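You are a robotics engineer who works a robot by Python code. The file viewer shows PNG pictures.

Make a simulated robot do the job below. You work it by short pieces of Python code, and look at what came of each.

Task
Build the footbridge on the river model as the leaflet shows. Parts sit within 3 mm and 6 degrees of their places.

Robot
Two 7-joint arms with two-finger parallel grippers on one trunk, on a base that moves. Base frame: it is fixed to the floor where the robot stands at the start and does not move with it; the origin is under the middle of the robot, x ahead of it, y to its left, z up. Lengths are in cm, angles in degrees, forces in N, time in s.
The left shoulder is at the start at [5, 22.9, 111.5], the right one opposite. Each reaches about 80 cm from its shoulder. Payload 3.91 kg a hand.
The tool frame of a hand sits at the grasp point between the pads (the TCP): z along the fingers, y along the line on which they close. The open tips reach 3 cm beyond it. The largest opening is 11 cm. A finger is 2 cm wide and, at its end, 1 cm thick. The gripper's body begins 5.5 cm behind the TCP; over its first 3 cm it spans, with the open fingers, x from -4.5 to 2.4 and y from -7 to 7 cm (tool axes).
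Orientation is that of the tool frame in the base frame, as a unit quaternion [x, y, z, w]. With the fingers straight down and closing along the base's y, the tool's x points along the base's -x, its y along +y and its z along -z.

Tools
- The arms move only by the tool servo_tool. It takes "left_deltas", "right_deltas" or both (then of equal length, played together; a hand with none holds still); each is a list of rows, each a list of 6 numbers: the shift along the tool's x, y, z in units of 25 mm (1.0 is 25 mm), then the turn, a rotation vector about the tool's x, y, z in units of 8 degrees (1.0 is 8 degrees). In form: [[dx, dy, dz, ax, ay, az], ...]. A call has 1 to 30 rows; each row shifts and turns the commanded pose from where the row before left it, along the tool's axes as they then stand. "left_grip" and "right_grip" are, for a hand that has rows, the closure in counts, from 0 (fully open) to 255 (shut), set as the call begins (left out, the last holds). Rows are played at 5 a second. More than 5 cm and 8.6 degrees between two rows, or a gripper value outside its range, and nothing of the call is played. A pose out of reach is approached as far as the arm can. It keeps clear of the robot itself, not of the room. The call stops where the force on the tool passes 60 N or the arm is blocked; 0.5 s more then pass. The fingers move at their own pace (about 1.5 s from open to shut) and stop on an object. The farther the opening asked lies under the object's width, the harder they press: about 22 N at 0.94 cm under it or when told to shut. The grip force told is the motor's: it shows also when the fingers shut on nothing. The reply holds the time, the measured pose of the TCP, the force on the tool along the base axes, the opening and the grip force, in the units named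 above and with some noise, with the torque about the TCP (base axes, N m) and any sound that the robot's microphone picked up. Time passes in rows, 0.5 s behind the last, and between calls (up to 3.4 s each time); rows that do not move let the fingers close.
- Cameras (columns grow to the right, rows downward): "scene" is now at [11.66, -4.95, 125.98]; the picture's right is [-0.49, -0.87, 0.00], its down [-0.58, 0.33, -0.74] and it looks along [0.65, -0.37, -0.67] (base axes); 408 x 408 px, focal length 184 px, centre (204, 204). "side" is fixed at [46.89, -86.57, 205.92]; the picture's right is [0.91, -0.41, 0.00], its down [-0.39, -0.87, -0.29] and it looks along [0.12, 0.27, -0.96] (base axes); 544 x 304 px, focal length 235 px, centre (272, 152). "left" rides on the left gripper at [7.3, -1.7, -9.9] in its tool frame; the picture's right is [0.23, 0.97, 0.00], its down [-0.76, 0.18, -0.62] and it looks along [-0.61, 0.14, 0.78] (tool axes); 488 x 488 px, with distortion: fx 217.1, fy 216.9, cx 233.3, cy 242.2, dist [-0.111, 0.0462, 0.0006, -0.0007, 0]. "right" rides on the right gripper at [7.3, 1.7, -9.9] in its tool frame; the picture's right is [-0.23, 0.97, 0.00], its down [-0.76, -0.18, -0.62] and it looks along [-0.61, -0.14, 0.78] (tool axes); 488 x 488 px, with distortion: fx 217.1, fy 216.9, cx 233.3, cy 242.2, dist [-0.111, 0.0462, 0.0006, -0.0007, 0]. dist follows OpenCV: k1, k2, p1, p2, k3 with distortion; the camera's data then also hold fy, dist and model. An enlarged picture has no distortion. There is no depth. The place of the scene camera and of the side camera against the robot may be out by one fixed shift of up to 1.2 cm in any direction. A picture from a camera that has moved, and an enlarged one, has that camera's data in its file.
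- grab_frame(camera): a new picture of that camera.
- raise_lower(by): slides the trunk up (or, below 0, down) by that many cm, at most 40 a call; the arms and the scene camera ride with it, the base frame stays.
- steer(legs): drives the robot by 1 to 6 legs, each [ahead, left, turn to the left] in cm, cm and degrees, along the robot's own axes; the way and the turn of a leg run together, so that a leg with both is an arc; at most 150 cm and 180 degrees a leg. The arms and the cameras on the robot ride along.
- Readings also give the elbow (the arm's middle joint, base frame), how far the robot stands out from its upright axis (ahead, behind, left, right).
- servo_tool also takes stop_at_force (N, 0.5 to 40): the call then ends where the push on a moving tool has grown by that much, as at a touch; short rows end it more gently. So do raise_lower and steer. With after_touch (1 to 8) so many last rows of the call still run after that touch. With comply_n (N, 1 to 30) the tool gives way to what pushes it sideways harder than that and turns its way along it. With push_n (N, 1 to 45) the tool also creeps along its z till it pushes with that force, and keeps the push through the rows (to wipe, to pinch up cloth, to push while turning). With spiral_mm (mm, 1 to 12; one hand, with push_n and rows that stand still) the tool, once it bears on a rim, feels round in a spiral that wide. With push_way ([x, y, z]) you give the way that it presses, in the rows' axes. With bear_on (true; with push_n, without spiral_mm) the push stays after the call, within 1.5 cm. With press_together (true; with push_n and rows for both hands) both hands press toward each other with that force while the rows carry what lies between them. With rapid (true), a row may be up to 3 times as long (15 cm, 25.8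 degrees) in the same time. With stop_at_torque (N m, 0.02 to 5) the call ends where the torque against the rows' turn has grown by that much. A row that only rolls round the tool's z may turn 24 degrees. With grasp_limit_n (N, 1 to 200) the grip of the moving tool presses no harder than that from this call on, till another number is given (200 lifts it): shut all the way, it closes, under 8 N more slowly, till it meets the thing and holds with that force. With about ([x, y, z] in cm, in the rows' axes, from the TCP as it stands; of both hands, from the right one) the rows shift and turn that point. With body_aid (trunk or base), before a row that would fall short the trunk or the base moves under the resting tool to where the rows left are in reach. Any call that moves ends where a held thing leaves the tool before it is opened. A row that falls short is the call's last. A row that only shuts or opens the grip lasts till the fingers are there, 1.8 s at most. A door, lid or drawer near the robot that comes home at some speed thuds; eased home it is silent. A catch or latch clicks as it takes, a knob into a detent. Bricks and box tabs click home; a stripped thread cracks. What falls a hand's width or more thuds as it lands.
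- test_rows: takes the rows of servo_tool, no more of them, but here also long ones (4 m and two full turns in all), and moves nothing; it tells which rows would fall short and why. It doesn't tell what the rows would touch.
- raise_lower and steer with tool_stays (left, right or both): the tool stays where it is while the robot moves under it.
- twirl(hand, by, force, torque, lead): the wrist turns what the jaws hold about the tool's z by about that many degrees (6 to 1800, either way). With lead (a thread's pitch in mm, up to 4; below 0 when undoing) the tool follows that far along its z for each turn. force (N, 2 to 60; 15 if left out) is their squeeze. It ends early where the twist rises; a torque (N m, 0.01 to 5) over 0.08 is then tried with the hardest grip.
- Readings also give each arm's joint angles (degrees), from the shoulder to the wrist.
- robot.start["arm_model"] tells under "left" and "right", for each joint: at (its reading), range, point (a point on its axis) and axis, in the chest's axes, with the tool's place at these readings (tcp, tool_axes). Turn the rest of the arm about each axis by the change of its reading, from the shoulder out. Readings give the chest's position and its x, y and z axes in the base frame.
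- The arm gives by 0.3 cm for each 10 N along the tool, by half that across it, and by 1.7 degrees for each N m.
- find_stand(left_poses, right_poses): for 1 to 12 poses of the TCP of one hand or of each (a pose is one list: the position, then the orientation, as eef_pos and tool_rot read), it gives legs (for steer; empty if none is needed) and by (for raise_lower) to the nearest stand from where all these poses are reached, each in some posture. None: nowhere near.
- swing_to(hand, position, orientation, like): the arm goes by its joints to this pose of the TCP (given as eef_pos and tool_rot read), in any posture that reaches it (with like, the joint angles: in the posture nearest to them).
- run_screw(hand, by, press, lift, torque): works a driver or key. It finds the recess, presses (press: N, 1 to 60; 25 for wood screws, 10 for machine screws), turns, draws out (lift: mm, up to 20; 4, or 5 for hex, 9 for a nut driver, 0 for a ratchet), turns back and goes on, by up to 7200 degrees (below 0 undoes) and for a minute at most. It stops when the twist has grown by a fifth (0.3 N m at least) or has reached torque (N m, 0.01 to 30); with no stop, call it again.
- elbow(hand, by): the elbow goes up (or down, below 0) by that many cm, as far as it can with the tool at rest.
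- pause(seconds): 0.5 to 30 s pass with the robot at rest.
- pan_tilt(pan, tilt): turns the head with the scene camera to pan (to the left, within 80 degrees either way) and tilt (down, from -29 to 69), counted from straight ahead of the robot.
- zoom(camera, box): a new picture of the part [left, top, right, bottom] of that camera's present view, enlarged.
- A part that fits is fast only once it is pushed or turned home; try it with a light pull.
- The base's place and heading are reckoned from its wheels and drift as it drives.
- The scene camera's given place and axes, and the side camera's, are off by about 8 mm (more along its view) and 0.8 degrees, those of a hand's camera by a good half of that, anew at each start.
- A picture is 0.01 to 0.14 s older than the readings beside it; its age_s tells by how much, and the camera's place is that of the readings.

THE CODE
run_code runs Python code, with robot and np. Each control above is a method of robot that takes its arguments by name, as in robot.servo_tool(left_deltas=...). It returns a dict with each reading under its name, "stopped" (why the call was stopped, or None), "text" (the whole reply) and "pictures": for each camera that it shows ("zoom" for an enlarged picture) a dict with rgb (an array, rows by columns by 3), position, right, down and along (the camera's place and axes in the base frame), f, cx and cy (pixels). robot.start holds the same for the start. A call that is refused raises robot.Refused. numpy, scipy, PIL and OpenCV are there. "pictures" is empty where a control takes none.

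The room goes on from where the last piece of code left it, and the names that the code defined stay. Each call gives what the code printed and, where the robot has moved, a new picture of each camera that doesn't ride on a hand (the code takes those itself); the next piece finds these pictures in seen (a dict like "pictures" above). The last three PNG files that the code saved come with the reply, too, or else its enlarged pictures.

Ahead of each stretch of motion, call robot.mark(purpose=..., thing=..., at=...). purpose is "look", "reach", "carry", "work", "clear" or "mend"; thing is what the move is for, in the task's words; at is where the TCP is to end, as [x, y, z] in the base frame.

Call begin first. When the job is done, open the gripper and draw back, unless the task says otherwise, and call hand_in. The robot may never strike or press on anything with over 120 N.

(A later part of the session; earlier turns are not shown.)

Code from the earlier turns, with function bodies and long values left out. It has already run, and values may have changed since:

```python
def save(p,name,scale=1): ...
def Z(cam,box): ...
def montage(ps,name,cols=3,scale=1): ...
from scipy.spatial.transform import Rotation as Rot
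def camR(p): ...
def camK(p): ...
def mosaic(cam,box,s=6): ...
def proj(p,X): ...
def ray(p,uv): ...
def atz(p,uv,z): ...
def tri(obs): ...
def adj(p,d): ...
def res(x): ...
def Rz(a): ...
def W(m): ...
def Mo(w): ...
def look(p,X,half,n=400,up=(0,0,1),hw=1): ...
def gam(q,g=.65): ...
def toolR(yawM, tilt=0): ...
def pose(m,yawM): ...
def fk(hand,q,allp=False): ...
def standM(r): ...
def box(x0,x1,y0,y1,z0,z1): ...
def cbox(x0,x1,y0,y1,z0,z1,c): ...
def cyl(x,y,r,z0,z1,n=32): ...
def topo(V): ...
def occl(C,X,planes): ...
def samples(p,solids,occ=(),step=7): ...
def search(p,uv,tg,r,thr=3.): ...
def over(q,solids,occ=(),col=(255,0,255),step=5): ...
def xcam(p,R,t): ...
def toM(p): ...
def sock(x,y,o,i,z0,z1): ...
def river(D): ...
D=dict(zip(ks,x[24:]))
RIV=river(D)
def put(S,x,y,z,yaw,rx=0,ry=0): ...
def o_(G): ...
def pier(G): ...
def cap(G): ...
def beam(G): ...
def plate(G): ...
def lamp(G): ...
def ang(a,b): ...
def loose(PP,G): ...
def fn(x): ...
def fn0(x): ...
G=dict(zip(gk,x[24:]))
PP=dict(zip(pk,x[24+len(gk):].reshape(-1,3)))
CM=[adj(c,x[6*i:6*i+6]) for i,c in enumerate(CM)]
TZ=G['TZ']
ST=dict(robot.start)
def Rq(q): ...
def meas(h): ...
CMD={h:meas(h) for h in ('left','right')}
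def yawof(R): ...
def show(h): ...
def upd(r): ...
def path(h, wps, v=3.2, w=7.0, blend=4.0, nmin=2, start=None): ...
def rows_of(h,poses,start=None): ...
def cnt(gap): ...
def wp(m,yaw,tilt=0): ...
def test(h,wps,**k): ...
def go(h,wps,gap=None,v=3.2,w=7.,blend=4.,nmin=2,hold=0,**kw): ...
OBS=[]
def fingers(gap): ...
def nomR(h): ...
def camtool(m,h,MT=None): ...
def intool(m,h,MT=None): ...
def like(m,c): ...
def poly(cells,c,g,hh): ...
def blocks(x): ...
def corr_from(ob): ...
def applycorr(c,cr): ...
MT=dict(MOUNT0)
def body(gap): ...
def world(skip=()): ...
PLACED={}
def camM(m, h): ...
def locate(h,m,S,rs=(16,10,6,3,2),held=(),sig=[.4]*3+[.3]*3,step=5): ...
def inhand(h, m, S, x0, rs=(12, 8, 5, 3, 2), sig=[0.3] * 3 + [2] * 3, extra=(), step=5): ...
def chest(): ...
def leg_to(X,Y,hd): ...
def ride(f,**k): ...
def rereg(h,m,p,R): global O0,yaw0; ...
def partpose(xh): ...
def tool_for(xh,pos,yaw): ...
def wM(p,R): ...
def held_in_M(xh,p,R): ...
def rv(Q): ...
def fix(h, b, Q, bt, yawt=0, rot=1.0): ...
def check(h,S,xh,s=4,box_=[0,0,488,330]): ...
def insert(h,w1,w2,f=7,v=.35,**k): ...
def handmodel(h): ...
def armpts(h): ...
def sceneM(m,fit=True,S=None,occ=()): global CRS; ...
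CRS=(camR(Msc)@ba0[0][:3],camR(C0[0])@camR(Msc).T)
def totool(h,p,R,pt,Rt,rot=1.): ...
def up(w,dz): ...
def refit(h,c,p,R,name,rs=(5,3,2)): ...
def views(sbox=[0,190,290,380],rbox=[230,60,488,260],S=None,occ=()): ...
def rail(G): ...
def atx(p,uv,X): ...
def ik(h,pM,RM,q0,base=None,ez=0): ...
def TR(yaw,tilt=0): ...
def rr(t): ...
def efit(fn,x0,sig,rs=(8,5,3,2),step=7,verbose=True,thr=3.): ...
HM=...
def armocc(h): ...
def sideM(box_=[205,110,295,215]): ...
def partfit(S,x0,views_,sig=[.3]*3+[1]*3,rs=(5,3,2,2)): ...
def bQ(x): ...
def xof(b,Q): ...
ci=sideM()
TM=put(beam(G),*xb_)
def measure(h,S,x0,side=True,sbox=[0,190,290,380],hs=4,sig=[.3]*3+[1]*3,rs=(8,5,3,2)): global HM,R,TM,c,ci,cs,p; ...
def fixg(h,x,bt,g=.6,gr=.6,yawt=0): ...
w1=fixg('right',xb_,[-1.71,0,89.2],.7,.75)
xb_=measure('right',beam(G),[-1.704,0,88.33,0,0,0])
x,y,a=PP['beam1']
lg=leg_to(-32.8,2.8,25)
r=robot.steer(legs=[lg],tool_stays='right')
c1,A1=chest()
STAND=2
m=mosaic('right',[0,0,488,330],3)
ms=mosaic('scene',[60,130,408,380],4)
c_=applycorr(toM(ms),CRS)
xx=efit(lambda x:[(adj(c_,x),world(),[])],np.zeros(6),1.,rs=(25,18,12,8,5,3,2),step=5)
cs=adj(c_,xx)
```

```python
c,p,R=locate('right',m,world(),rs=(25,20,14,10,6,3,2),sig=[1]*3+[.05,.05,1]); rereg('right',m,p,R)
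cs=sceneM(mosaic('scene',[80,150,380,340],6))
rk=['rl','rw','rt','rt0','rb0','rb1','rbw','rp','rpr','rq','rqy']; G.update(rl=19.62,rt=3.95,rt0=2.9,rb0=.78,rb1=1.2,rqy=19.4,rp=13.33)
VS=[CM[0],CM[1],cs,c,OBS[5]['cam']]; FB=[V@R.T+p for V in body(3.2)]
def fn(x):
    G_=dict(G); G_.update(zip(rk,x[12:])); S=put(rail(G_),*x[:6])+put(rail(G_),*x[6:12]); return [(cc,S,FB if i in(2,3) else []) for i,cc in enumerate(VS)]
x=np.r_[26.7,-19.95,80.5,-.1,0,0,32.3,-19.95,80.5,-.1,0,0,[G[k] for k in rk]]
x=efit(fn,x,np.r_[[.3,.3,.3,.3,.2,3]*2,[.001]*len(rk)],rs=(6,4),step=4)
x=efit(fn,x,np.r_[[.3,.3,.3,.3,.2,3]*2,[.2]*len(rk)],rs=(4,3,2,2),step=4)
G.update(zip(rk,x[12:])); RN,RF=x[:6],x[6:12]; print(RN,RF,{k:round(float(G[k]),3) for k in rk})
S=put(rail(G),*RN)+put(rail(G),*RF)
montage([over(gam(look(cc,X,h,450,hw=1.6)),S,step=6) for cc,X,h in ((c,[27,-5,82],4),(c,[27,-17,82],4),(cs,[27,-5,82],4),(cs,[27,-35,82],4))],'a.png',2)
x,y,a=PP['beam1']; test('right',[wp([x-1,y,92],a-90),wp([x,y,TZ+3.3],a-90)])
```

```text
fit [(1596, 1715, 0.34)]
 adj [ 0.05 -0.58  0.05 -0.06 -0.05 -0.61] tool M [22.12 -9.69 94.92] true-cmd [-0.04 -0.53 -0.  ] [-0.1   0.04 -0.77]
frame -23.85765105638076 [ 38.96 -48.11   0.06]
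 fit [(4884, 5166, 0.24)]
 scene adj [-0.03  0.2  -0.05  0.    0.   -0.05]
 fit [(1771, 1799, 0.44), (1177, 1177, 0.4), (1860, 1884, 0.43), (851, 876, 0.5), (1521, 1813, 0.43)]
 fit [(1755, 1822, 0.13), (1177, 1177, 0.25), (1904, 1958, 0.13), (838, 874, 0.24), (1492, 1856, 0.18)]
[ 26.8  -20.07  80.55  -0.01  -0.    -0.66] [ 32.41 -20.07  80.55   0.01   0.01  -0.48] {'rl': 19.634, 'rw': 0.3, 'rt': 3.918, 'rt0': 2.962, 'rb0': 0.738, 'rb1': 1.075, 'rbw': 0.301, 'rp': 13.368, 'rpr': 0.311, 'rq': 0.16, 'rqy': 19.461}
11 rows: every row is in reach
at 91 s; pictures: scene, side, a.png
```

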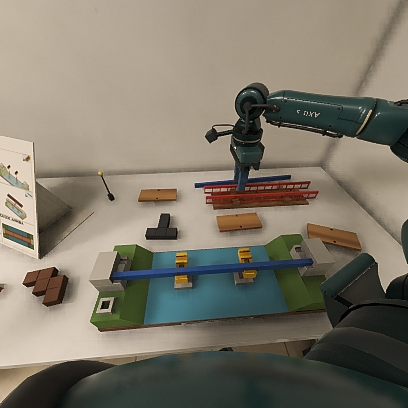

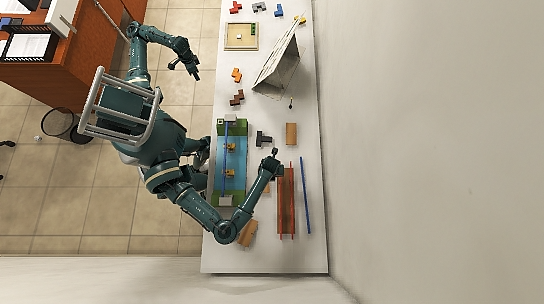

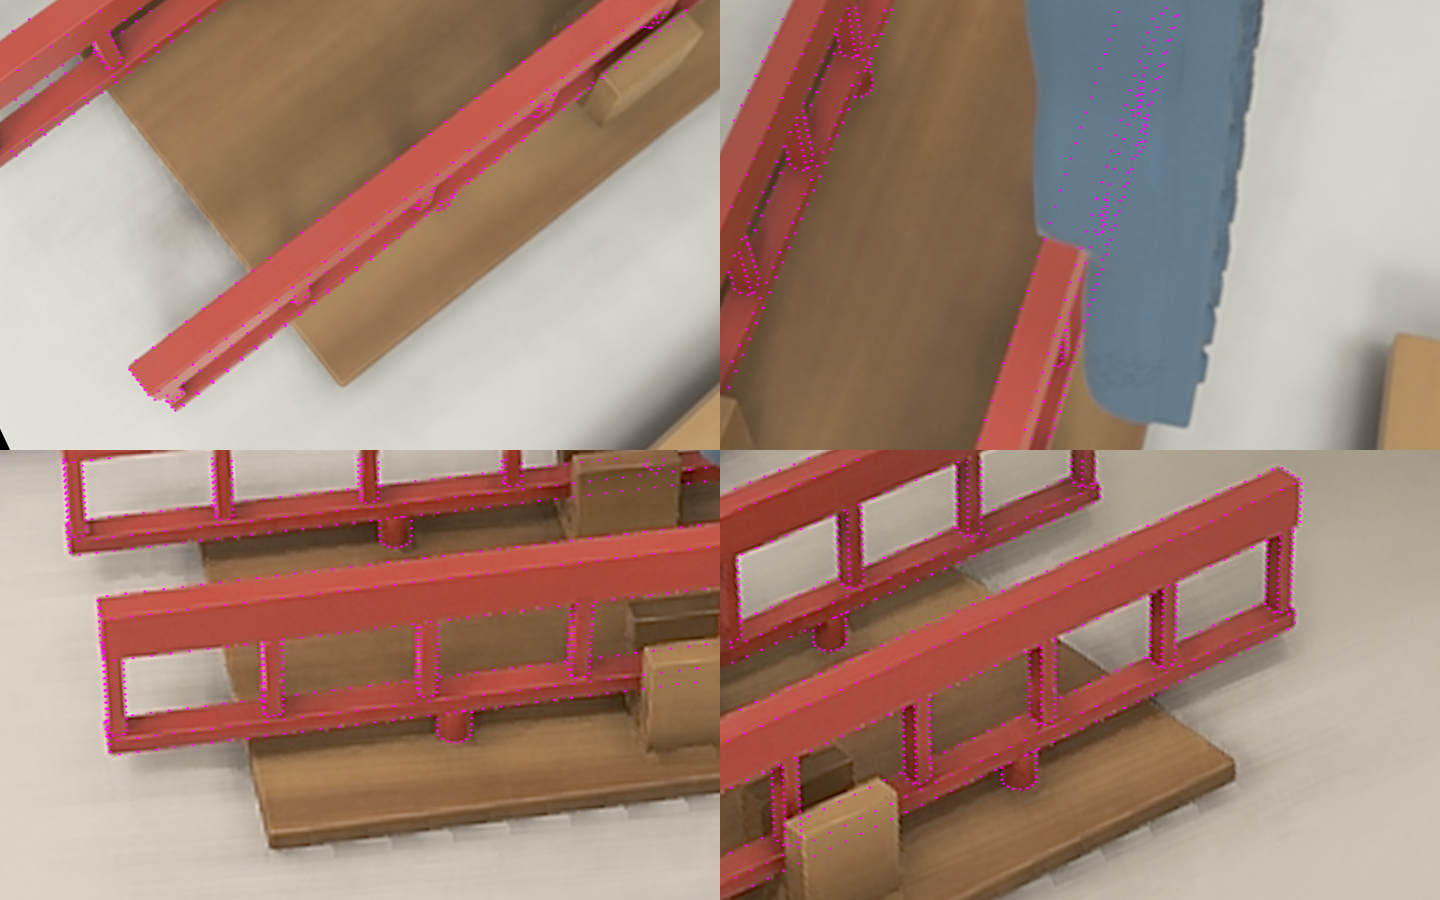

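```python
PLACED['railN0']=put(rail(G),*RN); PLACED['railF0']=put(rail(G),*RF)
SG=[.3]*3+[.05]*3
x,y,a=PP['beam1']
r=go('right',[wp([x-1,y,91],a-90),wp([x,y,TZ+5.6],a-90)],blend=2.5,v=2.8)
m=mosaic('right',[0,0,488,330],3); c,p,R=locate('right',m,world(),sig=SG)
print('beam in tool',R.T@(np.array([x,y,TZ])-p),rv(R@TR(a-90).T))
w=totool('right',p,R,[x,y,TZ+3.45],TR(a-90),rot=.5)
r=go('right',[w],v=1.2)
m=mosaic('right',[0,0,488,330],3); c,p,R=locate('right',m,world(),sig=SG)
bt=R.T@(np.array([x,y,TZ])-p); print('beam in tool',bt,rv(R@TR(a-90).T))
montage([over(c,world())],'a.png',1,.6)
if abs(bt[1])<.25:
    r=go('right',[],gap=0,hold=1,grasp_limit_n=25)
    m=mosaic('right',[120,0,330,300],4)
    xh,T=inhand('right',m,beam(G),[-bt[0],0,-bt[2],90,0,0],sig=[.02,.3,.02,1,.3,.3]); print(xh)
    pt,Rt=tool_for(xh,[1.704,0,D['za']+.5],0); w=wM(pt-[.0,.1,-.05],Rt)
    wps=[wp([x-1.5,y,97],a-90),up(w,2.5),w]
    t=test('right',wps+[up(w,-3.2)],blend=3,v=2.8,w=6)
```

```text
t=93.6 right M=[ 39.79 -17.19  85.43] yaw=-86.00 err=[ 0.16 -0.17  0.  ] [-0.2   0.12 -0.25] F=[ 0.18 -0.9  -1.  ] T=[-0.02  0.05  0.  ] gap=3.2 gf=0.0 q=[84.7, 46.6, -94.7, 41.3, -86.1, 81.8, -74.1] elbow=[ 11. -25. 109.] chest=110.97 stop=None
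 fit [(1222, 1280, 0.55)]
 adj [-0.06  0.04 -0.07 -0.02  0.05 -0.1 ] tool M [ 39.65 -17.04  85.33] true-cmd [ 0.01 -0.02 -0.09] [-0.23  0.19 -0.33]
beam in tool [0.04 0.01 5.51] [-0.23  0.19 -0.33]
t=94.7 right M=[ 39.7  -17.03  83.36] yaw=-85.36 err=[ 0.08 -0.02 -0.01] [0.2  0.17 0.22] F=[ 0.49 -0.11  0.3 ] T=[-0.01  0.02  0.01] gap=3.2 gf=0.0 q=[82.2, 45.9, -94.3, 39.7, -85.5, 79.5, -75.6] elbow=[ 11. -25. 108.] chest=110.97 stop=None
 fit [(1023, 1094, 0.62)]
 adj [-0.03 -0.03  0.06 -0.04  0.02  0.04] tool M [ 39.63 -17.    83.27] true-cmd [ 0.01  0.   -0.1 ] [0.16 0.15 0.02]
beam in tool [-0.03  0.    3.44] [0.27 0.05 0.19]
t=95.5 right M=[ 39.7  -17.05  83.35] yaw=-85.52 err=[ 0.08 -0.04 -0.02] [0.26 0.27 0.06] F=[-0.05 -0.13  0.1 ] T=[-0.   -0.04  0.02] gap=0.91 gf=22.2 q=[82.2, 45.9, -94.3, 39.7, -85.5, 79.5, -75.6] elbow=[ 11. -25. 108.] chest=110.97 stop=None
 fit [(104, 104, 0.23)]
[ 0.03  0.01 -3.42 89.82  0.19  0.28]
24 rows: every row is in reach
at 96 s; pictures: scene, side, a.png
```

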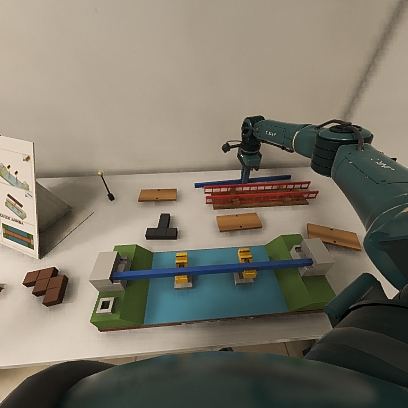

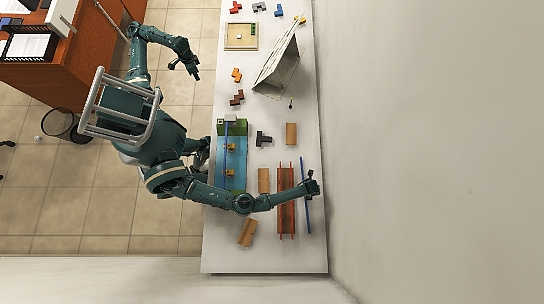

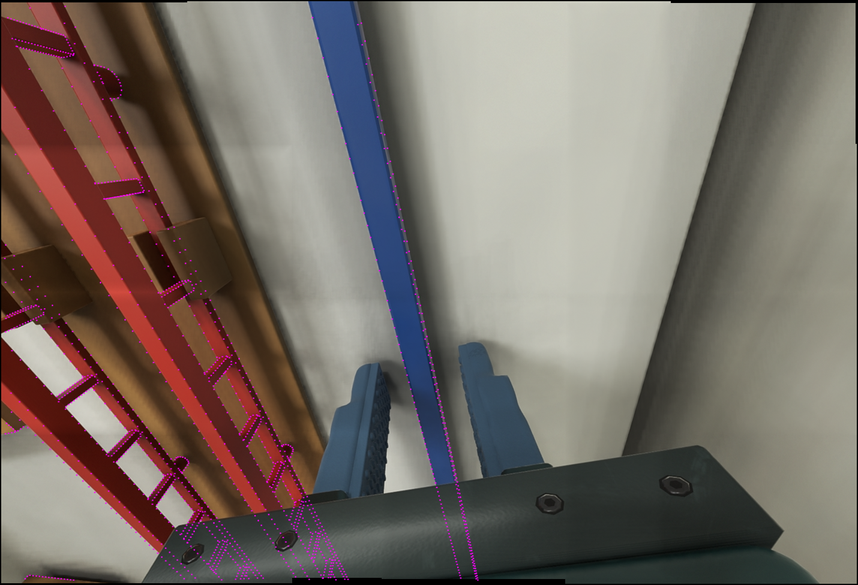

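```python
del PP['beam1']
xh[3:]=[89.95,0,.25]
pt,Rt=tool_for(xh,[1.704,0,D['za']+.45],0); w=wM(pt-[.0,.08,-.1],Rt)
wps=[wp([x-.5,y,92.5],a-90),up(w,3),w]
robot.mark(purpose='carry',thing='second beam',at=list(W([1.7,0,91.8])))
r=go('right',wps,blend=3,v=2.8,w=6)
SB=[80,170,380,340]
xb_=measure('right',beam(G),[1.704,0,91.44,0,0,0],sbox=SB,rs=(12,8,5,3,2))
montage([over(gam(look(cc,[1.7,yy,xb_[2]],2.5,380)),world()+TM,step=4) for cc in (cs,ci) for yy in (20,-20)],'a.png',4)
```

```text
t=100.3 right M=[ 1.87 -0.07 95.  ] yaw=-89.81 err=[ 0.18 -0.04  0.03] [0.06 0.13 0.14] F=[-0.5  -0.11 -0.7 ] T=[0.02 0.04 0.  ] gap=0.91 gf=22.2 q=[100.6, 54.1, -93.8, 137.5, -82.1, 88.9, 18.3] elbow=[  9. -29. 114.] chest=110.93 stop=None
 fit [(2058, 2134, 0.39)]
 adj [-0.05  0.01 -0.04  0.   -0.03 -0.04] tool M [ 1.68  0.04 94.89] true-cmd [-0.01  0.07 -0.08] [-0.01  0.02  0.09]
 fit [(4820, 5126, 0.24)]
 scene adj [-0.  0. -0.  0. -0. -0.]
 fit [(335, 335, 0.14), (105, 105, 0.23), (36, 36, 0.47)]
 PART [ 1.7   0.01 91.5   0.09 -0.56 -0.43]
at 100 s; pictures: scene, side, a.png
```

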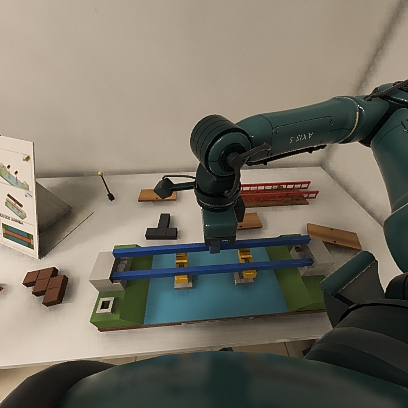

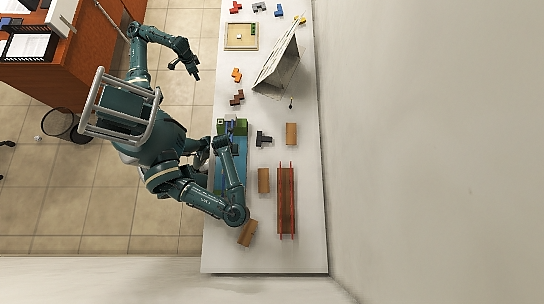

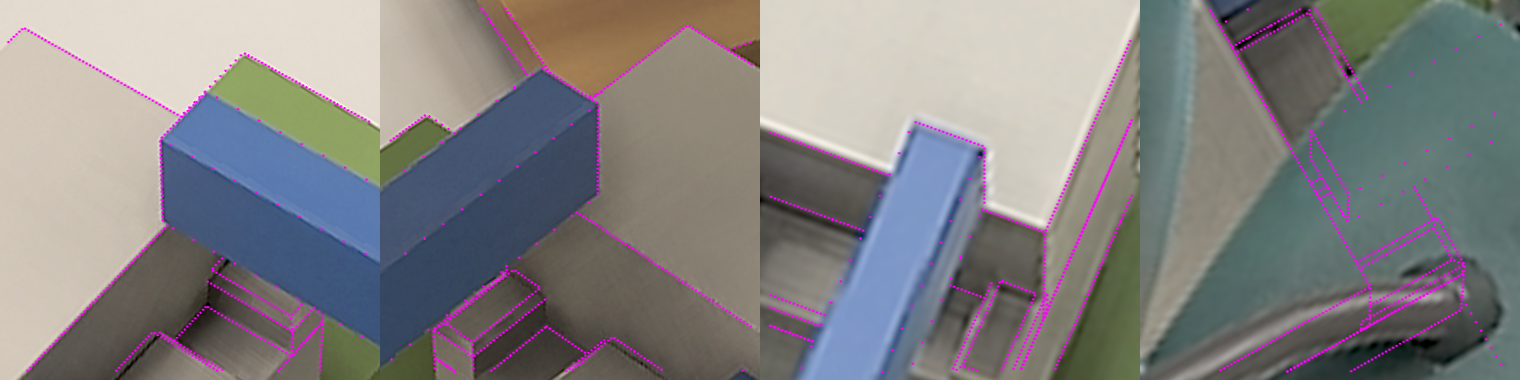

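```python
w1=fixg('right',xb_,[1.704,0,91.3],.7,.7); r=insert('right',w1,up(w1,-1.9),f=5,v=.45)
xb_=measure('right',beam(G),[1.704,0,89.4,0,0,0],sbox=SB,side=False)
if not r['stopped'] and abs(xb_[0]-1.7)<.15 and abs(xb_[3])<.4 and abs(xb_[2]-89.4)<.25 and abs(xb_[4])<.8:
    w1=fixg('right',xb_,[1.69,0,89.25],.7,.7); r=insert('right',w1,up(w1,-1.05),f=7,v=.3)
    xb_=measure('right',beam(G),[1.704,0,88.42,0,0,0],sbox=SB,side=False)
montage([over(gam(look(cs,[.5,yy,xb_[2]+.5],3.2,380)),world()+TM,step=9) for yy in (20,7,-7,-20)],'a.png',4)
```

```text
t=102.1 right M=[ 1.84 -0.13 92.82] yaw=-90.13 err=[ 0.13 -0.06 -0.05] [ 0.05 -0.01 -0.11] F=[ 0.46 -1.54 -0.9 ] T=[0.05 0.01 0.03] gap=0.91 gf=22.1 q=[97.6, 54.4, -95.6, 137.9, -86.4, 86.8, 18.6] elbow=[  9. -29. 113.] chest=110.93 stop=None
 fit [(1928, 2014, 0.46)]
 adj [-0.08  0.13 -0.03 -0.04 -0.1  -0.05] tool M [ 1.67  0.05 92.76] true-cmd [-0.04  0.11 -0.1 ] [ 0.04 -0.07 -0.16]
 fit [(4538, 4867, 0.22)]
 scene adj [-0.01 -0.02  0.    0.01  0.   -0.  ]
 fit [(330, 332, 0.15), (105, 105, 0.17)]
 PART [ 1.68  0.05 89.4  -0.18  0.23 -0.09]
  extra: {'stopped in row 7 (right hand)': "the force on the tool changed by as much as was asked; the commanded pose now lies on the row's line, as far along as the tool got"}
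t=104.3 right M=[ 1.85 -0.07 92.02] yaw=-90.13 err=[0.13 0.02 0.35] [ 0.17  0.08 -0.24] F=[0.47 0.43 0.4 ] T=[ 0.07 -0.01 -0.01] gap=0.91 gf=21.7 q=[96.3, 54.3, -96.5, 137.9, -88.2, 86.2, 18.7] elbow=[  9. -29. 113.] chest=110.92 stop=stopped in row 7 (right hand): the force on the tool changed by as much as was asked; the commanded pose now lies on the row's line, as far along as the tool got
 fit [(1875, 1973, 0.41)]
 adj [-0.06  0.08  0.03 -0.07 -0.05  0.04] tool M [ 1.67  0.06 91.83] true-cmd [-0.19  0.13 -0.18] [-0.12 -0.17  0.02]
 fit [(4446, 4752, 0.24)]
 scene adj [ 0.    0.01  0.   -0.01  0.    0.01]
 fit [(304, 305, 0.17), (105, 105, 0.16)]
 PART [ 1.67  0.05 88.46 -0.01  0.1  -0.04]
at 104 s; pictures: scene, side, a.png
```

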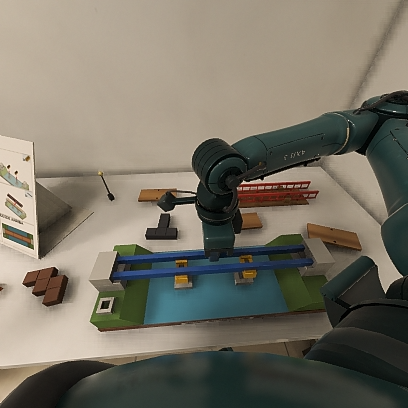

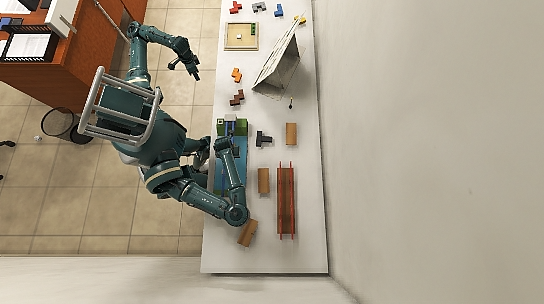

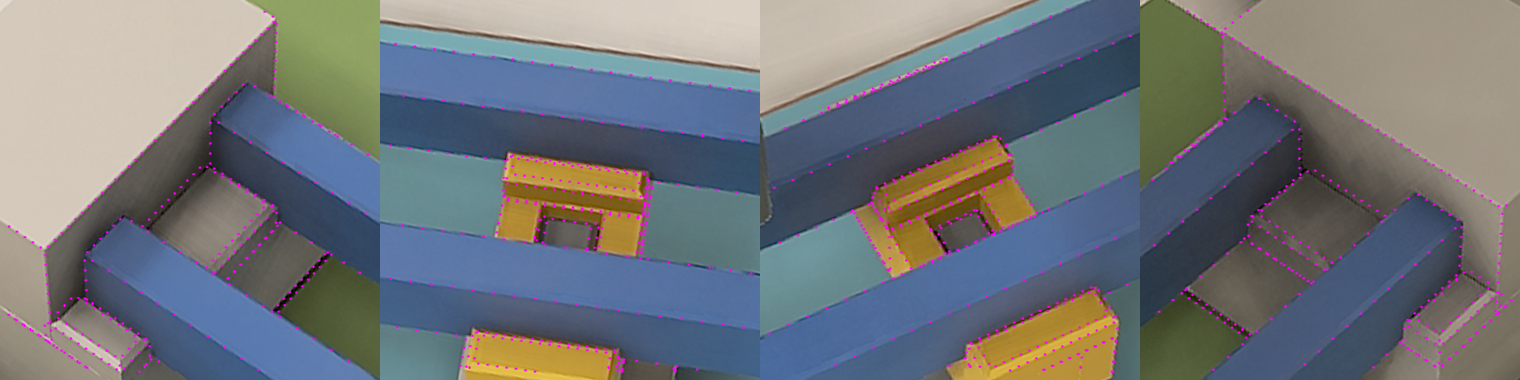

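```python
CMD['right']=(np.r_[w1[0][:2],meas('right')[0][2]-.08],w1[1])
def insert(h,w1,w2,f=7,v=.35,**k):
    ps=[w1]+path(h,[w2],v=v,start=w1); r=robot.servo_tool(**{h+'_deltas':rows_of(h,ps)},stop_at_force=f,**k); upd(r); CMD[h]=w2; show(h)
    if r['stopped']: CMD[h]=(np.r_[w2[0][:2],meas(h)[0][2]],w2[1])
    return r
PLACED['beamF']=put(beam(G),1.67,.05,88.43,0)
robot.mark(purpose='clear',thing='second beam',at=list(W([1.7,0,96])))
r=go('right',[],gap=2.3,hold=1)
x,y,a=PP['plateA']; Rg=TR(a-90,20); pg=np.array([x,y+.15,TZ+.62])-3*Rg[:,2]; w=wM(pg+[0,0,.08],Rg)
r=go('right',[up(CMD['right'],3.4)],v=2.5)
wps=[wp([6,2,96.5],-90,3),up(w,7),up(w,2.2)]
t=test('right',wps+[w],blend=2.5)
if 'every row' in t:
    robot.mark(purpose='reach',thing='first deck plate',at=list(w[0]))
    r=go('right',wps,blend=2.5,gap=8.2)
    m=mosaic('right',[0,0,488,330],3); c,p,R=locate('right',m,world(),sig=SG); print(p-pg,rv(R@Rg.T))
    montage([over(c,world())],'a.png',1,.6)
best=[]
for o in OBS:
    for n in ('plateA','plateB','plateC'):
        X=np.r_[PP[n][:2],TZ]; cc=o['cam']; u=proj(cc,X)[0]; d=X-cc['position']
        if d@cc['along']>0 and 50<u[0]<cc['rgb'].shape[1]-50 and 0<u[1]<cc['rgb'].shape[0]*.85: best.append((np.degrees(np.arcsin(-d[2]/np.linalg.norm(d))),n,cc,X))
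best.sort(key=lambda t:t[0]); print([(round(b_[0]),b_[1]) for b_ in best[:8]])
montage([gam(look(b_[2],b_[3],4,200,hw=2),.5) for b_ in best[:8]],'b.png',4)
```

```text
t=105.3 right M=[ 1.84 -0.07 92.02] yaw=-90.13 err=[0.12 0.02 0.08] [ 0.17  0.08 -0.24] F=[ 0.23  0.21 -0.4 ] T=[-0.04  0.04 -0.01] gap=2.31 gf=0.0 q=[96.2, 54.3, -96.5, 137.9, -88.2, 86.2, 18.7] elbow=[  9. -29. 113.] chest=110.93 stop=None
t=106.6 right M=[ 1.85  0.03 95.45] yaw=-90.22 err=[0.13 0.12 0.11] [ 0.17  0.08 -0.33] F=[-0.56 -0.47  0.5 ] T=[0.05 0.02 0.  ] gap=2.31 gf=0.0 q=[100.0, 54.4, -92.3, 137.5, -81.4, 89.4, 18.4] elbow=[ 10. -29. 114.] chest=110.93 stop=None
16 rows: every row is in reach
t=110.2 right M=[33.21 15.64 85.41] yaw=-91.21 err=[ 0.03 -0.03 -0.14] [-0.19 -0.18  0.07] F=[-0.78  0.53  0.1 ] T=[-0.01  0.02 -0.02] gap=8.2 gf=0.0 q=[81.9, 22.2, -88.5, 46.2, -81.1, 68.7, -42.6] elbow=[ 12. -12. 107.] chest=110.95 stop=None
 fit [(817, 871, 0.38)]
 adj [ 0.   -0.   -0.09  0.03  0.01 -0.01] tool M [33.23 15.69 85.4 ] true-cmd [ 0.05  0.01 -0.14] [-0.22  0.    0.01]
[0.05 0.01 2.14] [-0.22  0.    0.01]
[(30, 'plateA'), (32, 'plateB'), (34, 'plateB'), (34, 'plateA'), (36, 'plateB'), (37, 'plateC'), (38, 'plateA'), (40, 'plateB')]
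at 110 s; pictures: scene, side, a.png, b.png
```

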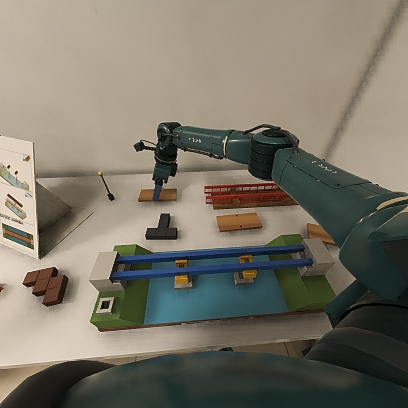

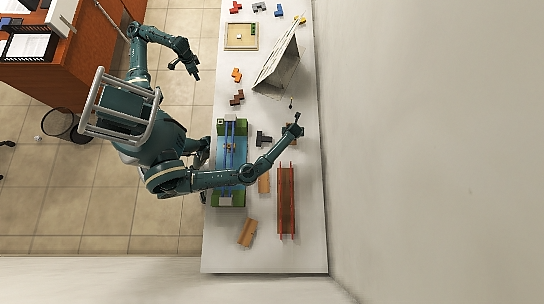

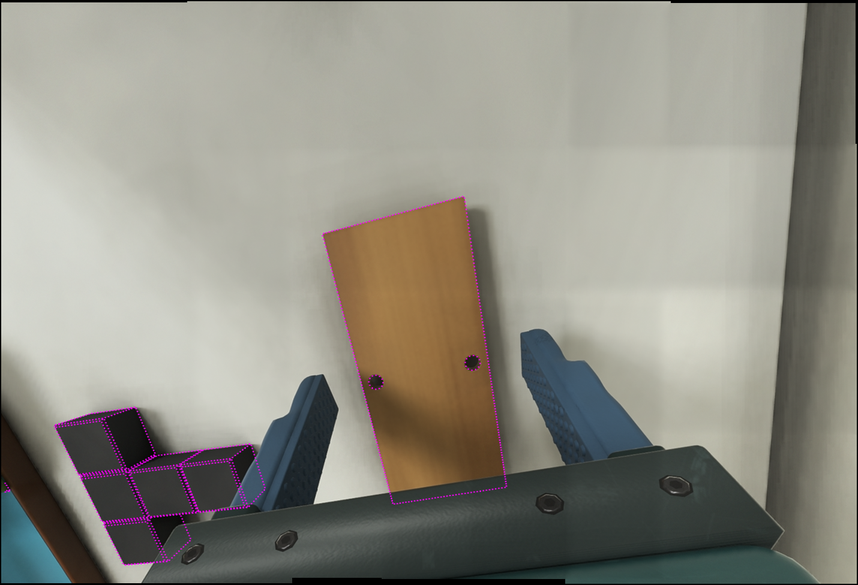

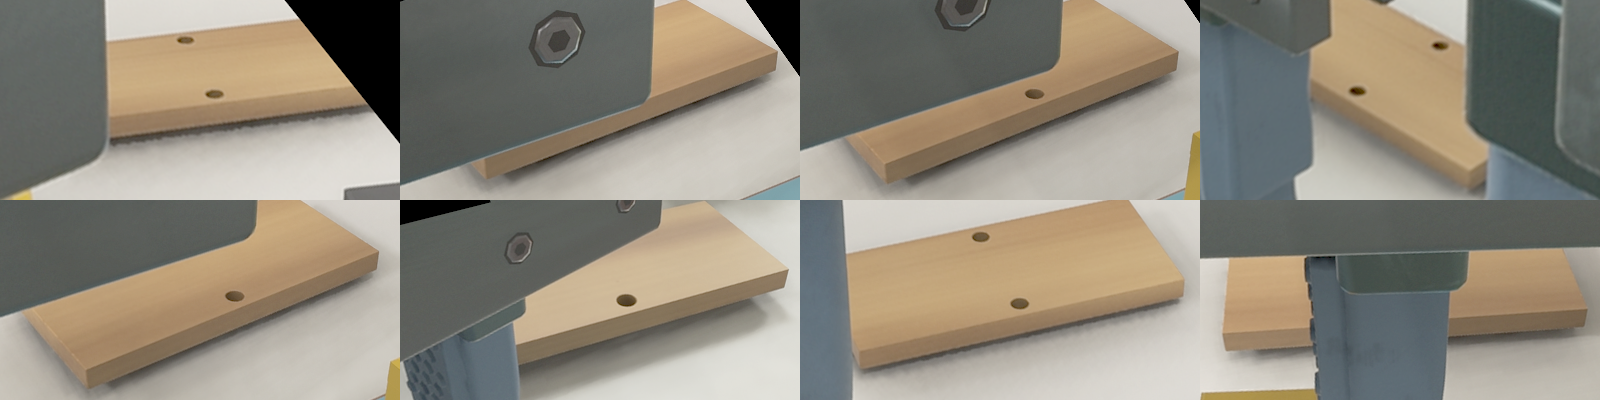

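```python
w=totool('right',p,R,pg,Rg,rot=.4)
r=go('right',[w],v=1.2)
r=go('right',[],gap=0,hold=1,grasp_limit_n=25)
def inhand2(h,S,t0,A0,box_=[100,60,380,310],s=4,sig=[.3]*3+[1]*3,rs=(14,10,6,3,2)):
    m=mosaic(h,box_,s); cc=intool(m,h,MT); B=body(ST[h+'_finger_gap'])
    def tf(x): return t0+x[:3],Rot.from_rotvec(np.radians(x[3:])).as_matrix()@A0
    def fn(x): t,A=tf(x); return [(cc,[V@A.T+t for V in S],B)]
    xx=efit(fn,np.zeros(6),sig,rs=rs,step=4); print(' in-hand shift',xx); return tf(xx)
def tool_for2(tA,pos,yaw): R=Rz(yaw)@tA[1].T; return np.array(pos,float)-R@tA[0],R
tA=inhand2('right',plate(G),Rg.T@(np.array([x,y,TZ])-pg),Rg.T@Rz(a))
assert 5.7<ST['right_finger_gap']<6.1
del PP['plateA']
PY=G['rp']; PX=-.03
pt,Rt=tool_for2(tA,[PX,PY,90.75],0); w=wM(pt-[-.02,.1,-.1],Rt)
wps=[up(CMD['right'],9),up(w,3.2),w]
t=test('right',wps+[up(w,-1.5)],blend=3,v=2.8)
if 'every row' in t:
    robot.mark(purpose='carry',thing='first deck plate',at=list(w[0]-[0,0,1.3]))
    r=go('right',wps,blend=3,v=2.8)
    xb_=measure('right',plate(G),[PX,PY,90.75,0,0,0],sbox=SB,side=False,rs=(14,8,5,3,2))
    montage([over(gam(look(cc,[0,PY,91.5],6,500,hw=1.5)),world()+TM,HM[4:],step=6) for cc in (cs,c)],'a.png',2)
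```

```text
t=111.5 right M=[33.21 15.65 83.51] yaw=-91.21 err=[ 0.07 -0.01  0.1 ] [-0.28 -0.18  0.08] F=[-0.5   0.87  0.1 ] T=[-0.03 -0.03  0.04] gap=8.2 gf=0.0 q=[79.9, 21.2, -88.6, 44.3, -81.3, 66.9, -43.9] elbow=[ 12. -12. 106.] chest=110.95 stop=None
t=113.1 right M=[33.19 15.66 83.51] yaw=-91.21 err=[0.06 0.   0.1 ] [-0.28 -0.18  0.08] F=[ 0.98 -0.   -0.8 ] T=[0.03 0.01 0.  ] gap=6.0 gf=22.0 q=[79.9, 21.2, -88.6, 44.4, -81.4, 66.9, -43.8] elbow=[ 12. -12. 106.] chest=110.95 stop=None
 fit [(346, 346, 0.04)]
 in-hand shift [-0.08 -0.    0.03  0.1   0.32  0.09]
20 rows: every row is in reach
t=117.3 right M=[ 0.05 12.52 94.37] yaw=-90.00 err=[0.07 0.05 0.01] [-0.36  0.04 -0.05] F=[-0.47  0.56 -0.4 ] T=[ 0.   -0.01  0.  ] gap=6.0 gf=21.3 q=[94.7, 39.3, -91.8, 131.6, -95.9, 71.4, 29.1] elbow=[ 12. -21. 113.] chest=110.96 stop=None
 fit [(1643, 1906, 0.46)]
 adj [ 0.03  0.03  0.03 -0.    0.07  0.04] tool M [-0.03 12.61 94.26] true-cmd [-0.01  0.14 -0.09] [-0.35  0.1  -0.13]
 fit [(4836, 5131, 0.2)]
 scene adj [-0.   -0.01  0.    0.01 -0.    0.  ]
 fit [(352, 352, 0.21), (394, 394, 0.13)]
 PART [-0.02 13.38 90.77 -0.11 -0.36  0.  ]
at 117 s; pictures: scene, side, a.png
```

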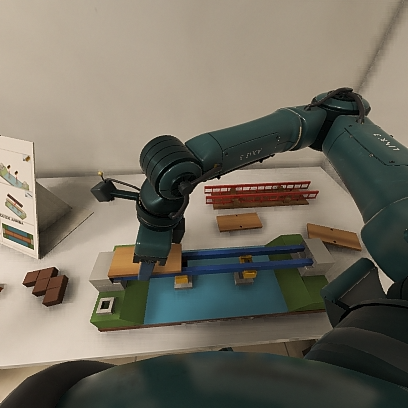

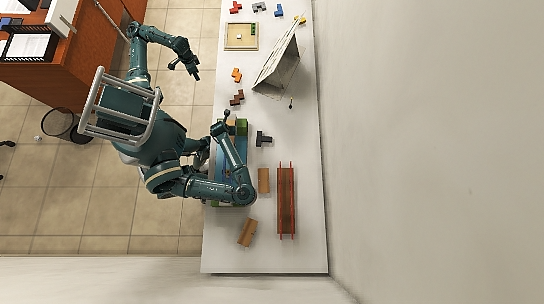

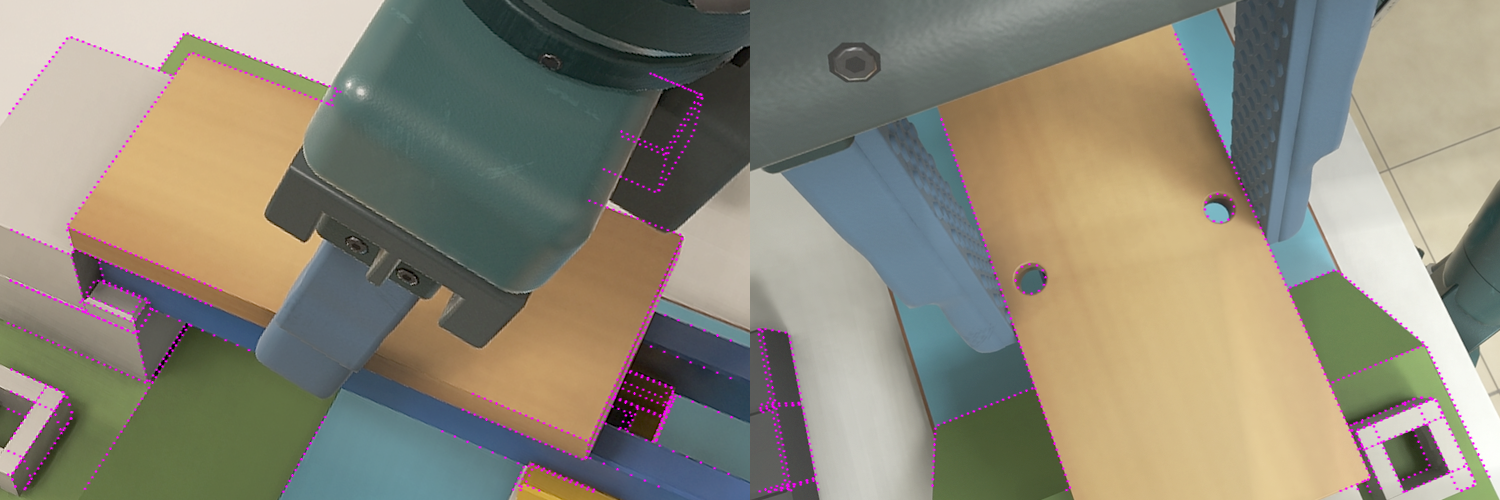

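```python
def setplate(Y,xb_,sbox,side=False):
    w1=fixg('right',xb_,[PX,Y,xb_[2]-.2],.7,.6); r=insert('right',w1,up(w1,89.75-(xb_[2]-.2)),f=5,v=.35)
    xb_=measure('right',plate(G),[PX,Y,89.75,0,0,0],sbox=sbox,side=side)
    if not r['stopped'] and abs(xb_[1]-Y)<.1 and abs(xb_[2]-89.75)<.2:
        w1=fixg('right',xb_,[PX,Y,xb_[2]-.08],.7,.6); r=insert('right',w1,up(w1,89.38-(xb_[2]-.08)),f=7,v=.25)
        xb_=measure('right',plate(G),[PX,Y,89.5,0,0,0],sbox=sbox,side=side)
    montage([over(gam(look(cc,[0,Y,90.5],6,400,hw=1.5)),world()+TM,HM[4:],step=8) for cc in (cs,c)],'a.png',2)
    return xb_
xb_=setplate(PY,xb_,SB)
```

```text
t=118.6 right M=[ 0.13 12.43 93.42] yaw=-90.04 err=[ 0.16 -0.03  0.08] [ 0.11  0.02 -0.15] F=[-0.28 -0.34 -0.4 ] T=[-0.    0.08 -0.02] gap=6.0 gf=22.0 q=[93.4, 39.7, -92.7, 131.9, -98.0, 70.4, 29.2] elbow=[ 12. -22. 112.] chest=110.96 stop=None
 fit [(1786, 2087, 0.42)]
 adj [-0.03 -0.02  0.06 -0.07  0.05  0.  ] tool M [ 0.03 12.59 93.35] true-cmd [0.05 0.14 0.02] [-0.05  0.07 -0.17]
 fit [(4646, 4954, 0.21)]
 scene adj [-0.    0.01 -0.   -0.    0.01  0.  ]
 fit [(344, 353, 0.18), (392, 392, 0.09)]
 PART [ 0.04 13.39 89.87 -0.07  0.13 -0.1 ]
t=119.8 right M=[ 0.15 12.39 93.17] yaw=-90.12 err=[ 0.22 -0.05  0.32] [-0.04 -0.15 -0.28] F=[ 0.21 -0.23  5.2 ] T=[-0.04  0.02 -0.03] gap=6.0 gf=22.1 q=[93.0, 39.5, -93.0, 131.9, -98.8, 70.3, 29.5] elbow=[ 12. -21. 112.] chest=110.98 stop=None
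 fit [(1831, 2141, 0.41)]
 adj [ 0.04  0.09  0.03  0.06  0.01 -0.1 ] tool M [-0.08 12.59 93.04] true-cmd [-0.01  0.15  0.2 ] [ 0.04 -0.   -0.19]
 fit [(4592, 4872, 0.21)]
 scene adj [ 0.01 -0.   -0.    0.   -0.    0.  ]
 fit [(340, 351, 0.22), (394, 394, 0.15)]
 PART [-0.07 13.4  89.56 -0.06  0.07 -0.07]
at 120 s; pictures: scene, side, a.png
```

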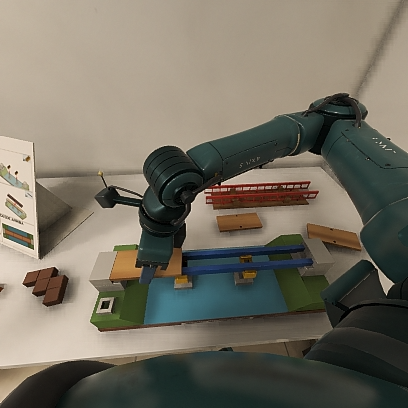

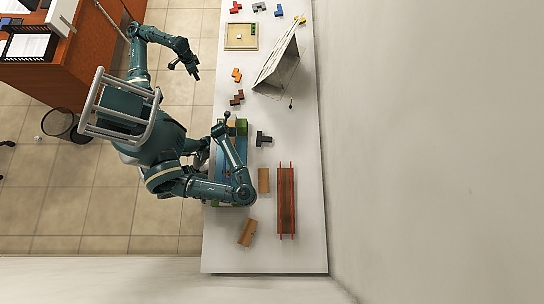

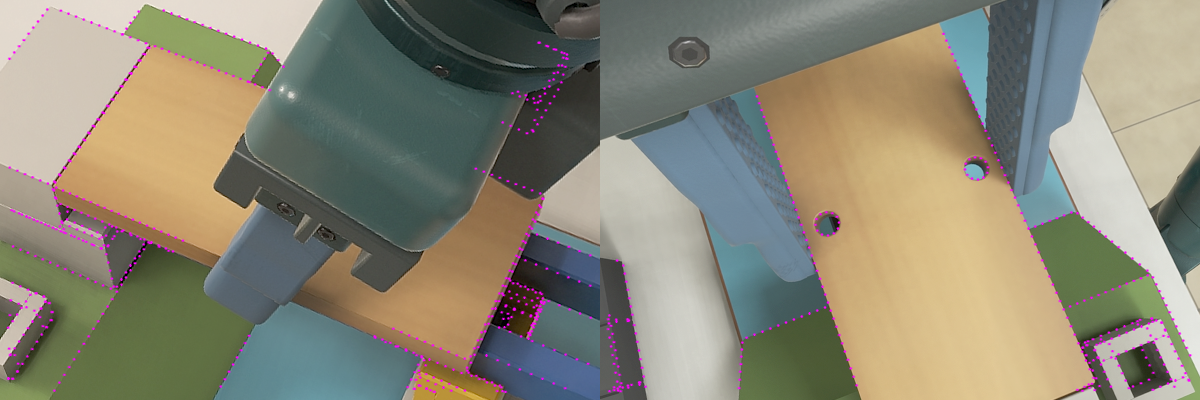

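```python
PLACED['plL']=put(plate(G),*xb_); PLT={'plL':xb_}
robot.mark(purpose='clear',thing='first deck plate',at=list(W([0,12.5,97])))
r=go('right',[],gap=8.2,hold=1)
x,y,a=PP['plateB']
robot.mark(purpose='reach',thing='second deck plate',at=list(W([x,y,TZ+3.45])))
r=go('right',[up(CMD['right'],5),wp([x-1,y+1,95],a-90)],blend=2.5)
def step(X,Y,hd,stays='right'):
    global STAND,c,p,R,cs
    lg=leg_to(X,Y,hd); print(lg)
    r=robot.steer(legs=[lg],**({'tool_stays':stays} if stays else {})); upd(r); show('right'); CMD['left']=meas('left'); CMD['right']=meas('right'); STAND+=1
    m=mosaic('right',[0,0,488,330],3)
    c,p,R=locate('right',m,world(),rs=(35,25,20,14,10,6,3,2),sig=[1,1,.1,.05,.05,1]); rereg('right',m,p,R); print('base',Mo(chest()[0]),'shoulder',armpts('right')[1])
step(-33.3,8.2,6)
montage([over(c,world())],'a.png',1,.6)
test('right',[wp([32.4,-20.07,92],-90),wp([32.4,-20.07,86],-90)])
```

```text
t=121.0 right M=[ 0.15 12.39 93.17] yaw=-90.06 err=[ 0.22 -0.05  0.32] [ 0.13 -0.13 -0.21] F=[0.13 0.93 1.  ] T=[ 0.02  0.02 -0.01] gap=8.15 gf=0.1 q=[93.0, 39.5, -92.9, 132.0, -98.7, 70.3, 29.5] elbow=[ 12. -22. 112.] chest=110.96 stop=None
t=124.0 right M=[16.94 -9.26 94.86] yaw=-87.33 err=[ 0.08 -0.11 -0.14] [-0.16 -0.04 -0.21] F=[-0.22  1.   -0.9 ] T=[ 0.02 -0.02  0.01] gap=8.15 gf=0.1 q=[98.8, 70.8, -94.3, 115.1, -85.8, 92.5, -23.0] elbow=[  5. -36. 113.] chest=110.97 stop=None
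[0.8286104553099413, 5.467013658006595, -19.29590452031023]
t=127.2 right M=[16.76 -9.89 95.1 ] yaw=-88.06 err=[-0.1  -0.75  0.1 ] [-0.22 -0.13 -0.95] F=[ 0.39 -0.38  0.  ] T=[ 0.01  0.   -0.02] gap=8.15 gf=0.0 q=[96.0, 47.0, -92.5, 97.1, -85.8, 91.6, -36.8] elbow=[ -2. -33. 113.] chest=110.96 stop=None
 fit [(2105, 2274, 0.32)]
 adj [ 0.15  0.7   0.04 -0.01  0.12  0.73] tool M [16.94 -9.2  94.92] true-cmd [ 0.17  0.69 -0.17] [0.06 0.23 0.67]
frame -24.58512592198468 [ 38.67 -48.5    0.02]
base [-33.2    8.34 110.94] shoulder [-25.89 -13.93 110.94]
11 rows: every row is in reach
at 127 s; pictures: scene, side, a.png
```

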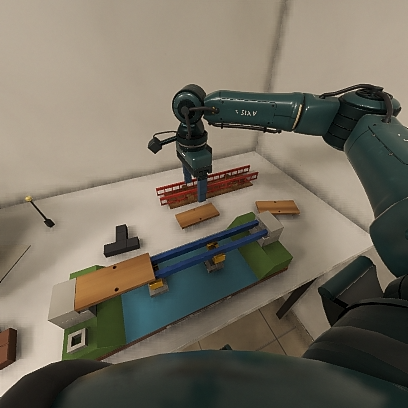

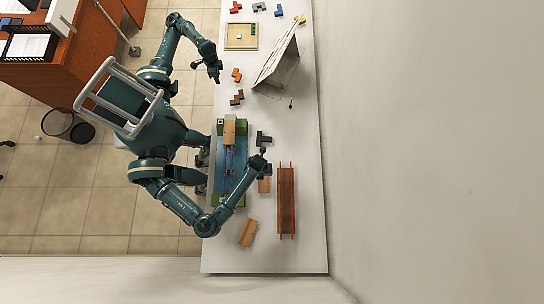

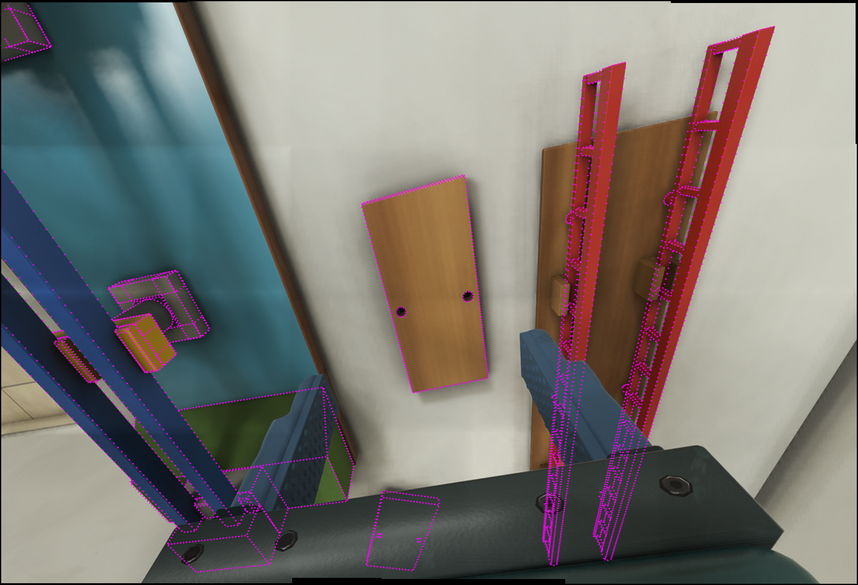

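```python
SB=[20,180,320,370]
HM=[V@R.T+p for V in handmodel('right')+body(8.2)]
cs=sceneM(mosaic('scene',SB,6),occ=HM+armocc('right')); ci=sideM()
PLT['plL']=partfit(plate(G),PLT['plL'],[(cs,RIV),(ci,RIV+HM+armocc('right'))]); print(PLT); PLACED['plL']=put(plate(G),*PLT['plL'])
def pickplate(name,pre,tilt=0):
    global c,p,R
    x,y,a=PP[name]; Rg=TR(a-90,tilt); pg=np.array([x,y,TZ+.45+tilt*.009])-3*Rg[:,2]; w=wM(pg+[0,0,.08],Rg)
    robot.mark(purpose='reach',thing='deck plate',at=list(w[0]))
    wps=pre+[up(w,6),up(w,2.2)]
    assert 'every row' in test('right',wps+[w],blend=2.5)
    go('right',wps,blend=2.5,v=2.8)
    m=mosaic('right',[0,0,488,330],3); c,p,R=locate('right',m,world(),sig=SG); print(p-pg,rv(R@Rg.T)); assert np.abs(p-pg)[:2].max()<.5
    go('right',[totool('right',p,R,pg,Rg,rot=.4)],v=1.2)
    go('right',[],gap=0,hold=1,grasp_limit_n=25)
    assert 5.7<ST['right_finger_gap']<6.1
    tA=inhand2('right',plate(G),Rg.T@(np.array([x,y,TZ])-pg),Rg.T@Rz(a),box_=[100,30,380,310]); del PP[name]; return tA
def carryplate(tA,Y,lift=9,mid=[]):
    pt,Rt=tool_for2(tA,[PX,Y,90.8],0); w=wM(pt-[0,.13,-.1],Rt)
    wps=[up(CMD['right'],lift)]+mid+[up(w,3.2),w]
    assert 'every row' in test('right',wps+[up(w,-1.5)],blend=3,v=2.8)
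    robot.mark(purpose='carry',thing='deck plate',at=list(w[0]-[0,0,1.3]))
    go('right',wps,blend=3,v=2.8)
    x=measure('right',plate(G),[PX,Y,90.8,0,0,0],sbox=SB,side=False,rs=(14,8,5,3,2))
    montage([over(gam(look(cc,[0,Y,91.5],6,400,hw=1.5)),world()+TM,HM[4:],step=6) for cc in (cs,c)],'a.png',2); return x
tA=pickplate('plateB',[])
YC=PLT['plL'][1]-G['rp']; PX=-.05; print(YC)
xb_=carryplate(tA,YC,lift=13)
```

```text
fit [(5228, 5518, 0.21)]
 scene adj [-0.08 -0.22 -0.05 -0.02  0.01 -0.04]
 fit [(582, 582, 0.1), (220, 223, 0.23)]
{'plL': array([-0.08, 13.38, 89.57, -0.05,  0.05,  0.03])}
6 rows: every row is in reach
t=128.8 right M=[ 17.89 -10.08  85.51] yaw=-87.34 err=[ 0.03  0.06 -0.04] [-0.22 -0.14 -0.22] F=[-0.06  0.85 -0.3 ] T=[0.03 0.   0.  ] gap=8.15 gf=0.0 q=[86.1, 46.8, -96.1, 94.1, -93.4, 81.5, -39.1] elbow=[ -1. -33. 109.] chest=110.97 stop=None
 fit [(1322, 1420, 0.24)]
 adj [-0.   -0.05 -0.05 -0.02  0.02 -0.09] tool M [ 17.78 -10.15  85.35] true-cmd [-0.08 -0.   -0.2 ] [-0.3   0.09 -0.3 ]
[-0.08 -0.    2.08] [-0.3   0.09 -0.3 ]
t=129.9 right M=[18.06 -9.96 83.4 ] yaw=-86.70 err=[ 0.12  0.18 -0.07] [-0.32  0.15  0.3 ] F=[ 0.17 -0.14 -0.4 ] T=[-0.01 -0.04 -0.02] gap=8.15 gf=0.1 q=[83.9, 46.0, -96.8, 92.8, -94.9, 79.2, -39.8] elbow=[ -1. -32. 108.] chest=110.97 stop=None
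t=131.0 right M=[ 18.04 -10.    83.38] yaw=-86.76 err=[ 0.1   0.15 -0.09] [ 0.11 -0.24  0.23] F=[-0.07  0.63 -0.3 ] T=[-0.01 -0.03 -0.02] gap=5.97 gf=21.8 q=[83.8, 46.3, -96.7, 93.1, -94.9, 78.9, -39.9] elbow=[ -1. -32. 108.] chest=110.97 stop=None
 fit [(491, 491, 0.27)]
 in-hand shift [-0.09  0.01 -0.05 -0.07 -0.46  0.27]
0.015322394745943768
16 rows: every row is in reach
t=134.5 right M=[-0.07 -0.05 94.3 ] yaw=-89.75 err=[-0.02  0.   -0.  ] [ 0.04  0.28 -0.02] F=[0.11 0.49 0.1 ] T=[0.02 0.05 0.01] gap=5.97 gf=22.2 q=[96.4, 41.2, -91.3, 129.8, -84.1, 88.6, 4.0] elbow=[  0. -30. 113.] chest=110.86 stop=None
 fit [(652, 715, 0.23)]
 adj [ 0.01 -0.01  0.05  0.02  0.08 -0.05] tool M [-0.23  0.04 94.17] true-cmd [-0.18  0.09 -0.13] [ 0.    0.42 -0.06]
 fit [(3673, 3959, 0.24)]
 scene adj [-0.01 -0.02 -0.    0.01 -0.01  0.01]
 fit [(301, 301, 0.1), (526, 527, 0.29)]
 PART [-0.26 -0.02 90.76 -0.06  0.42  0.59]
at 135 s; pictures: scene, side, a.png
```

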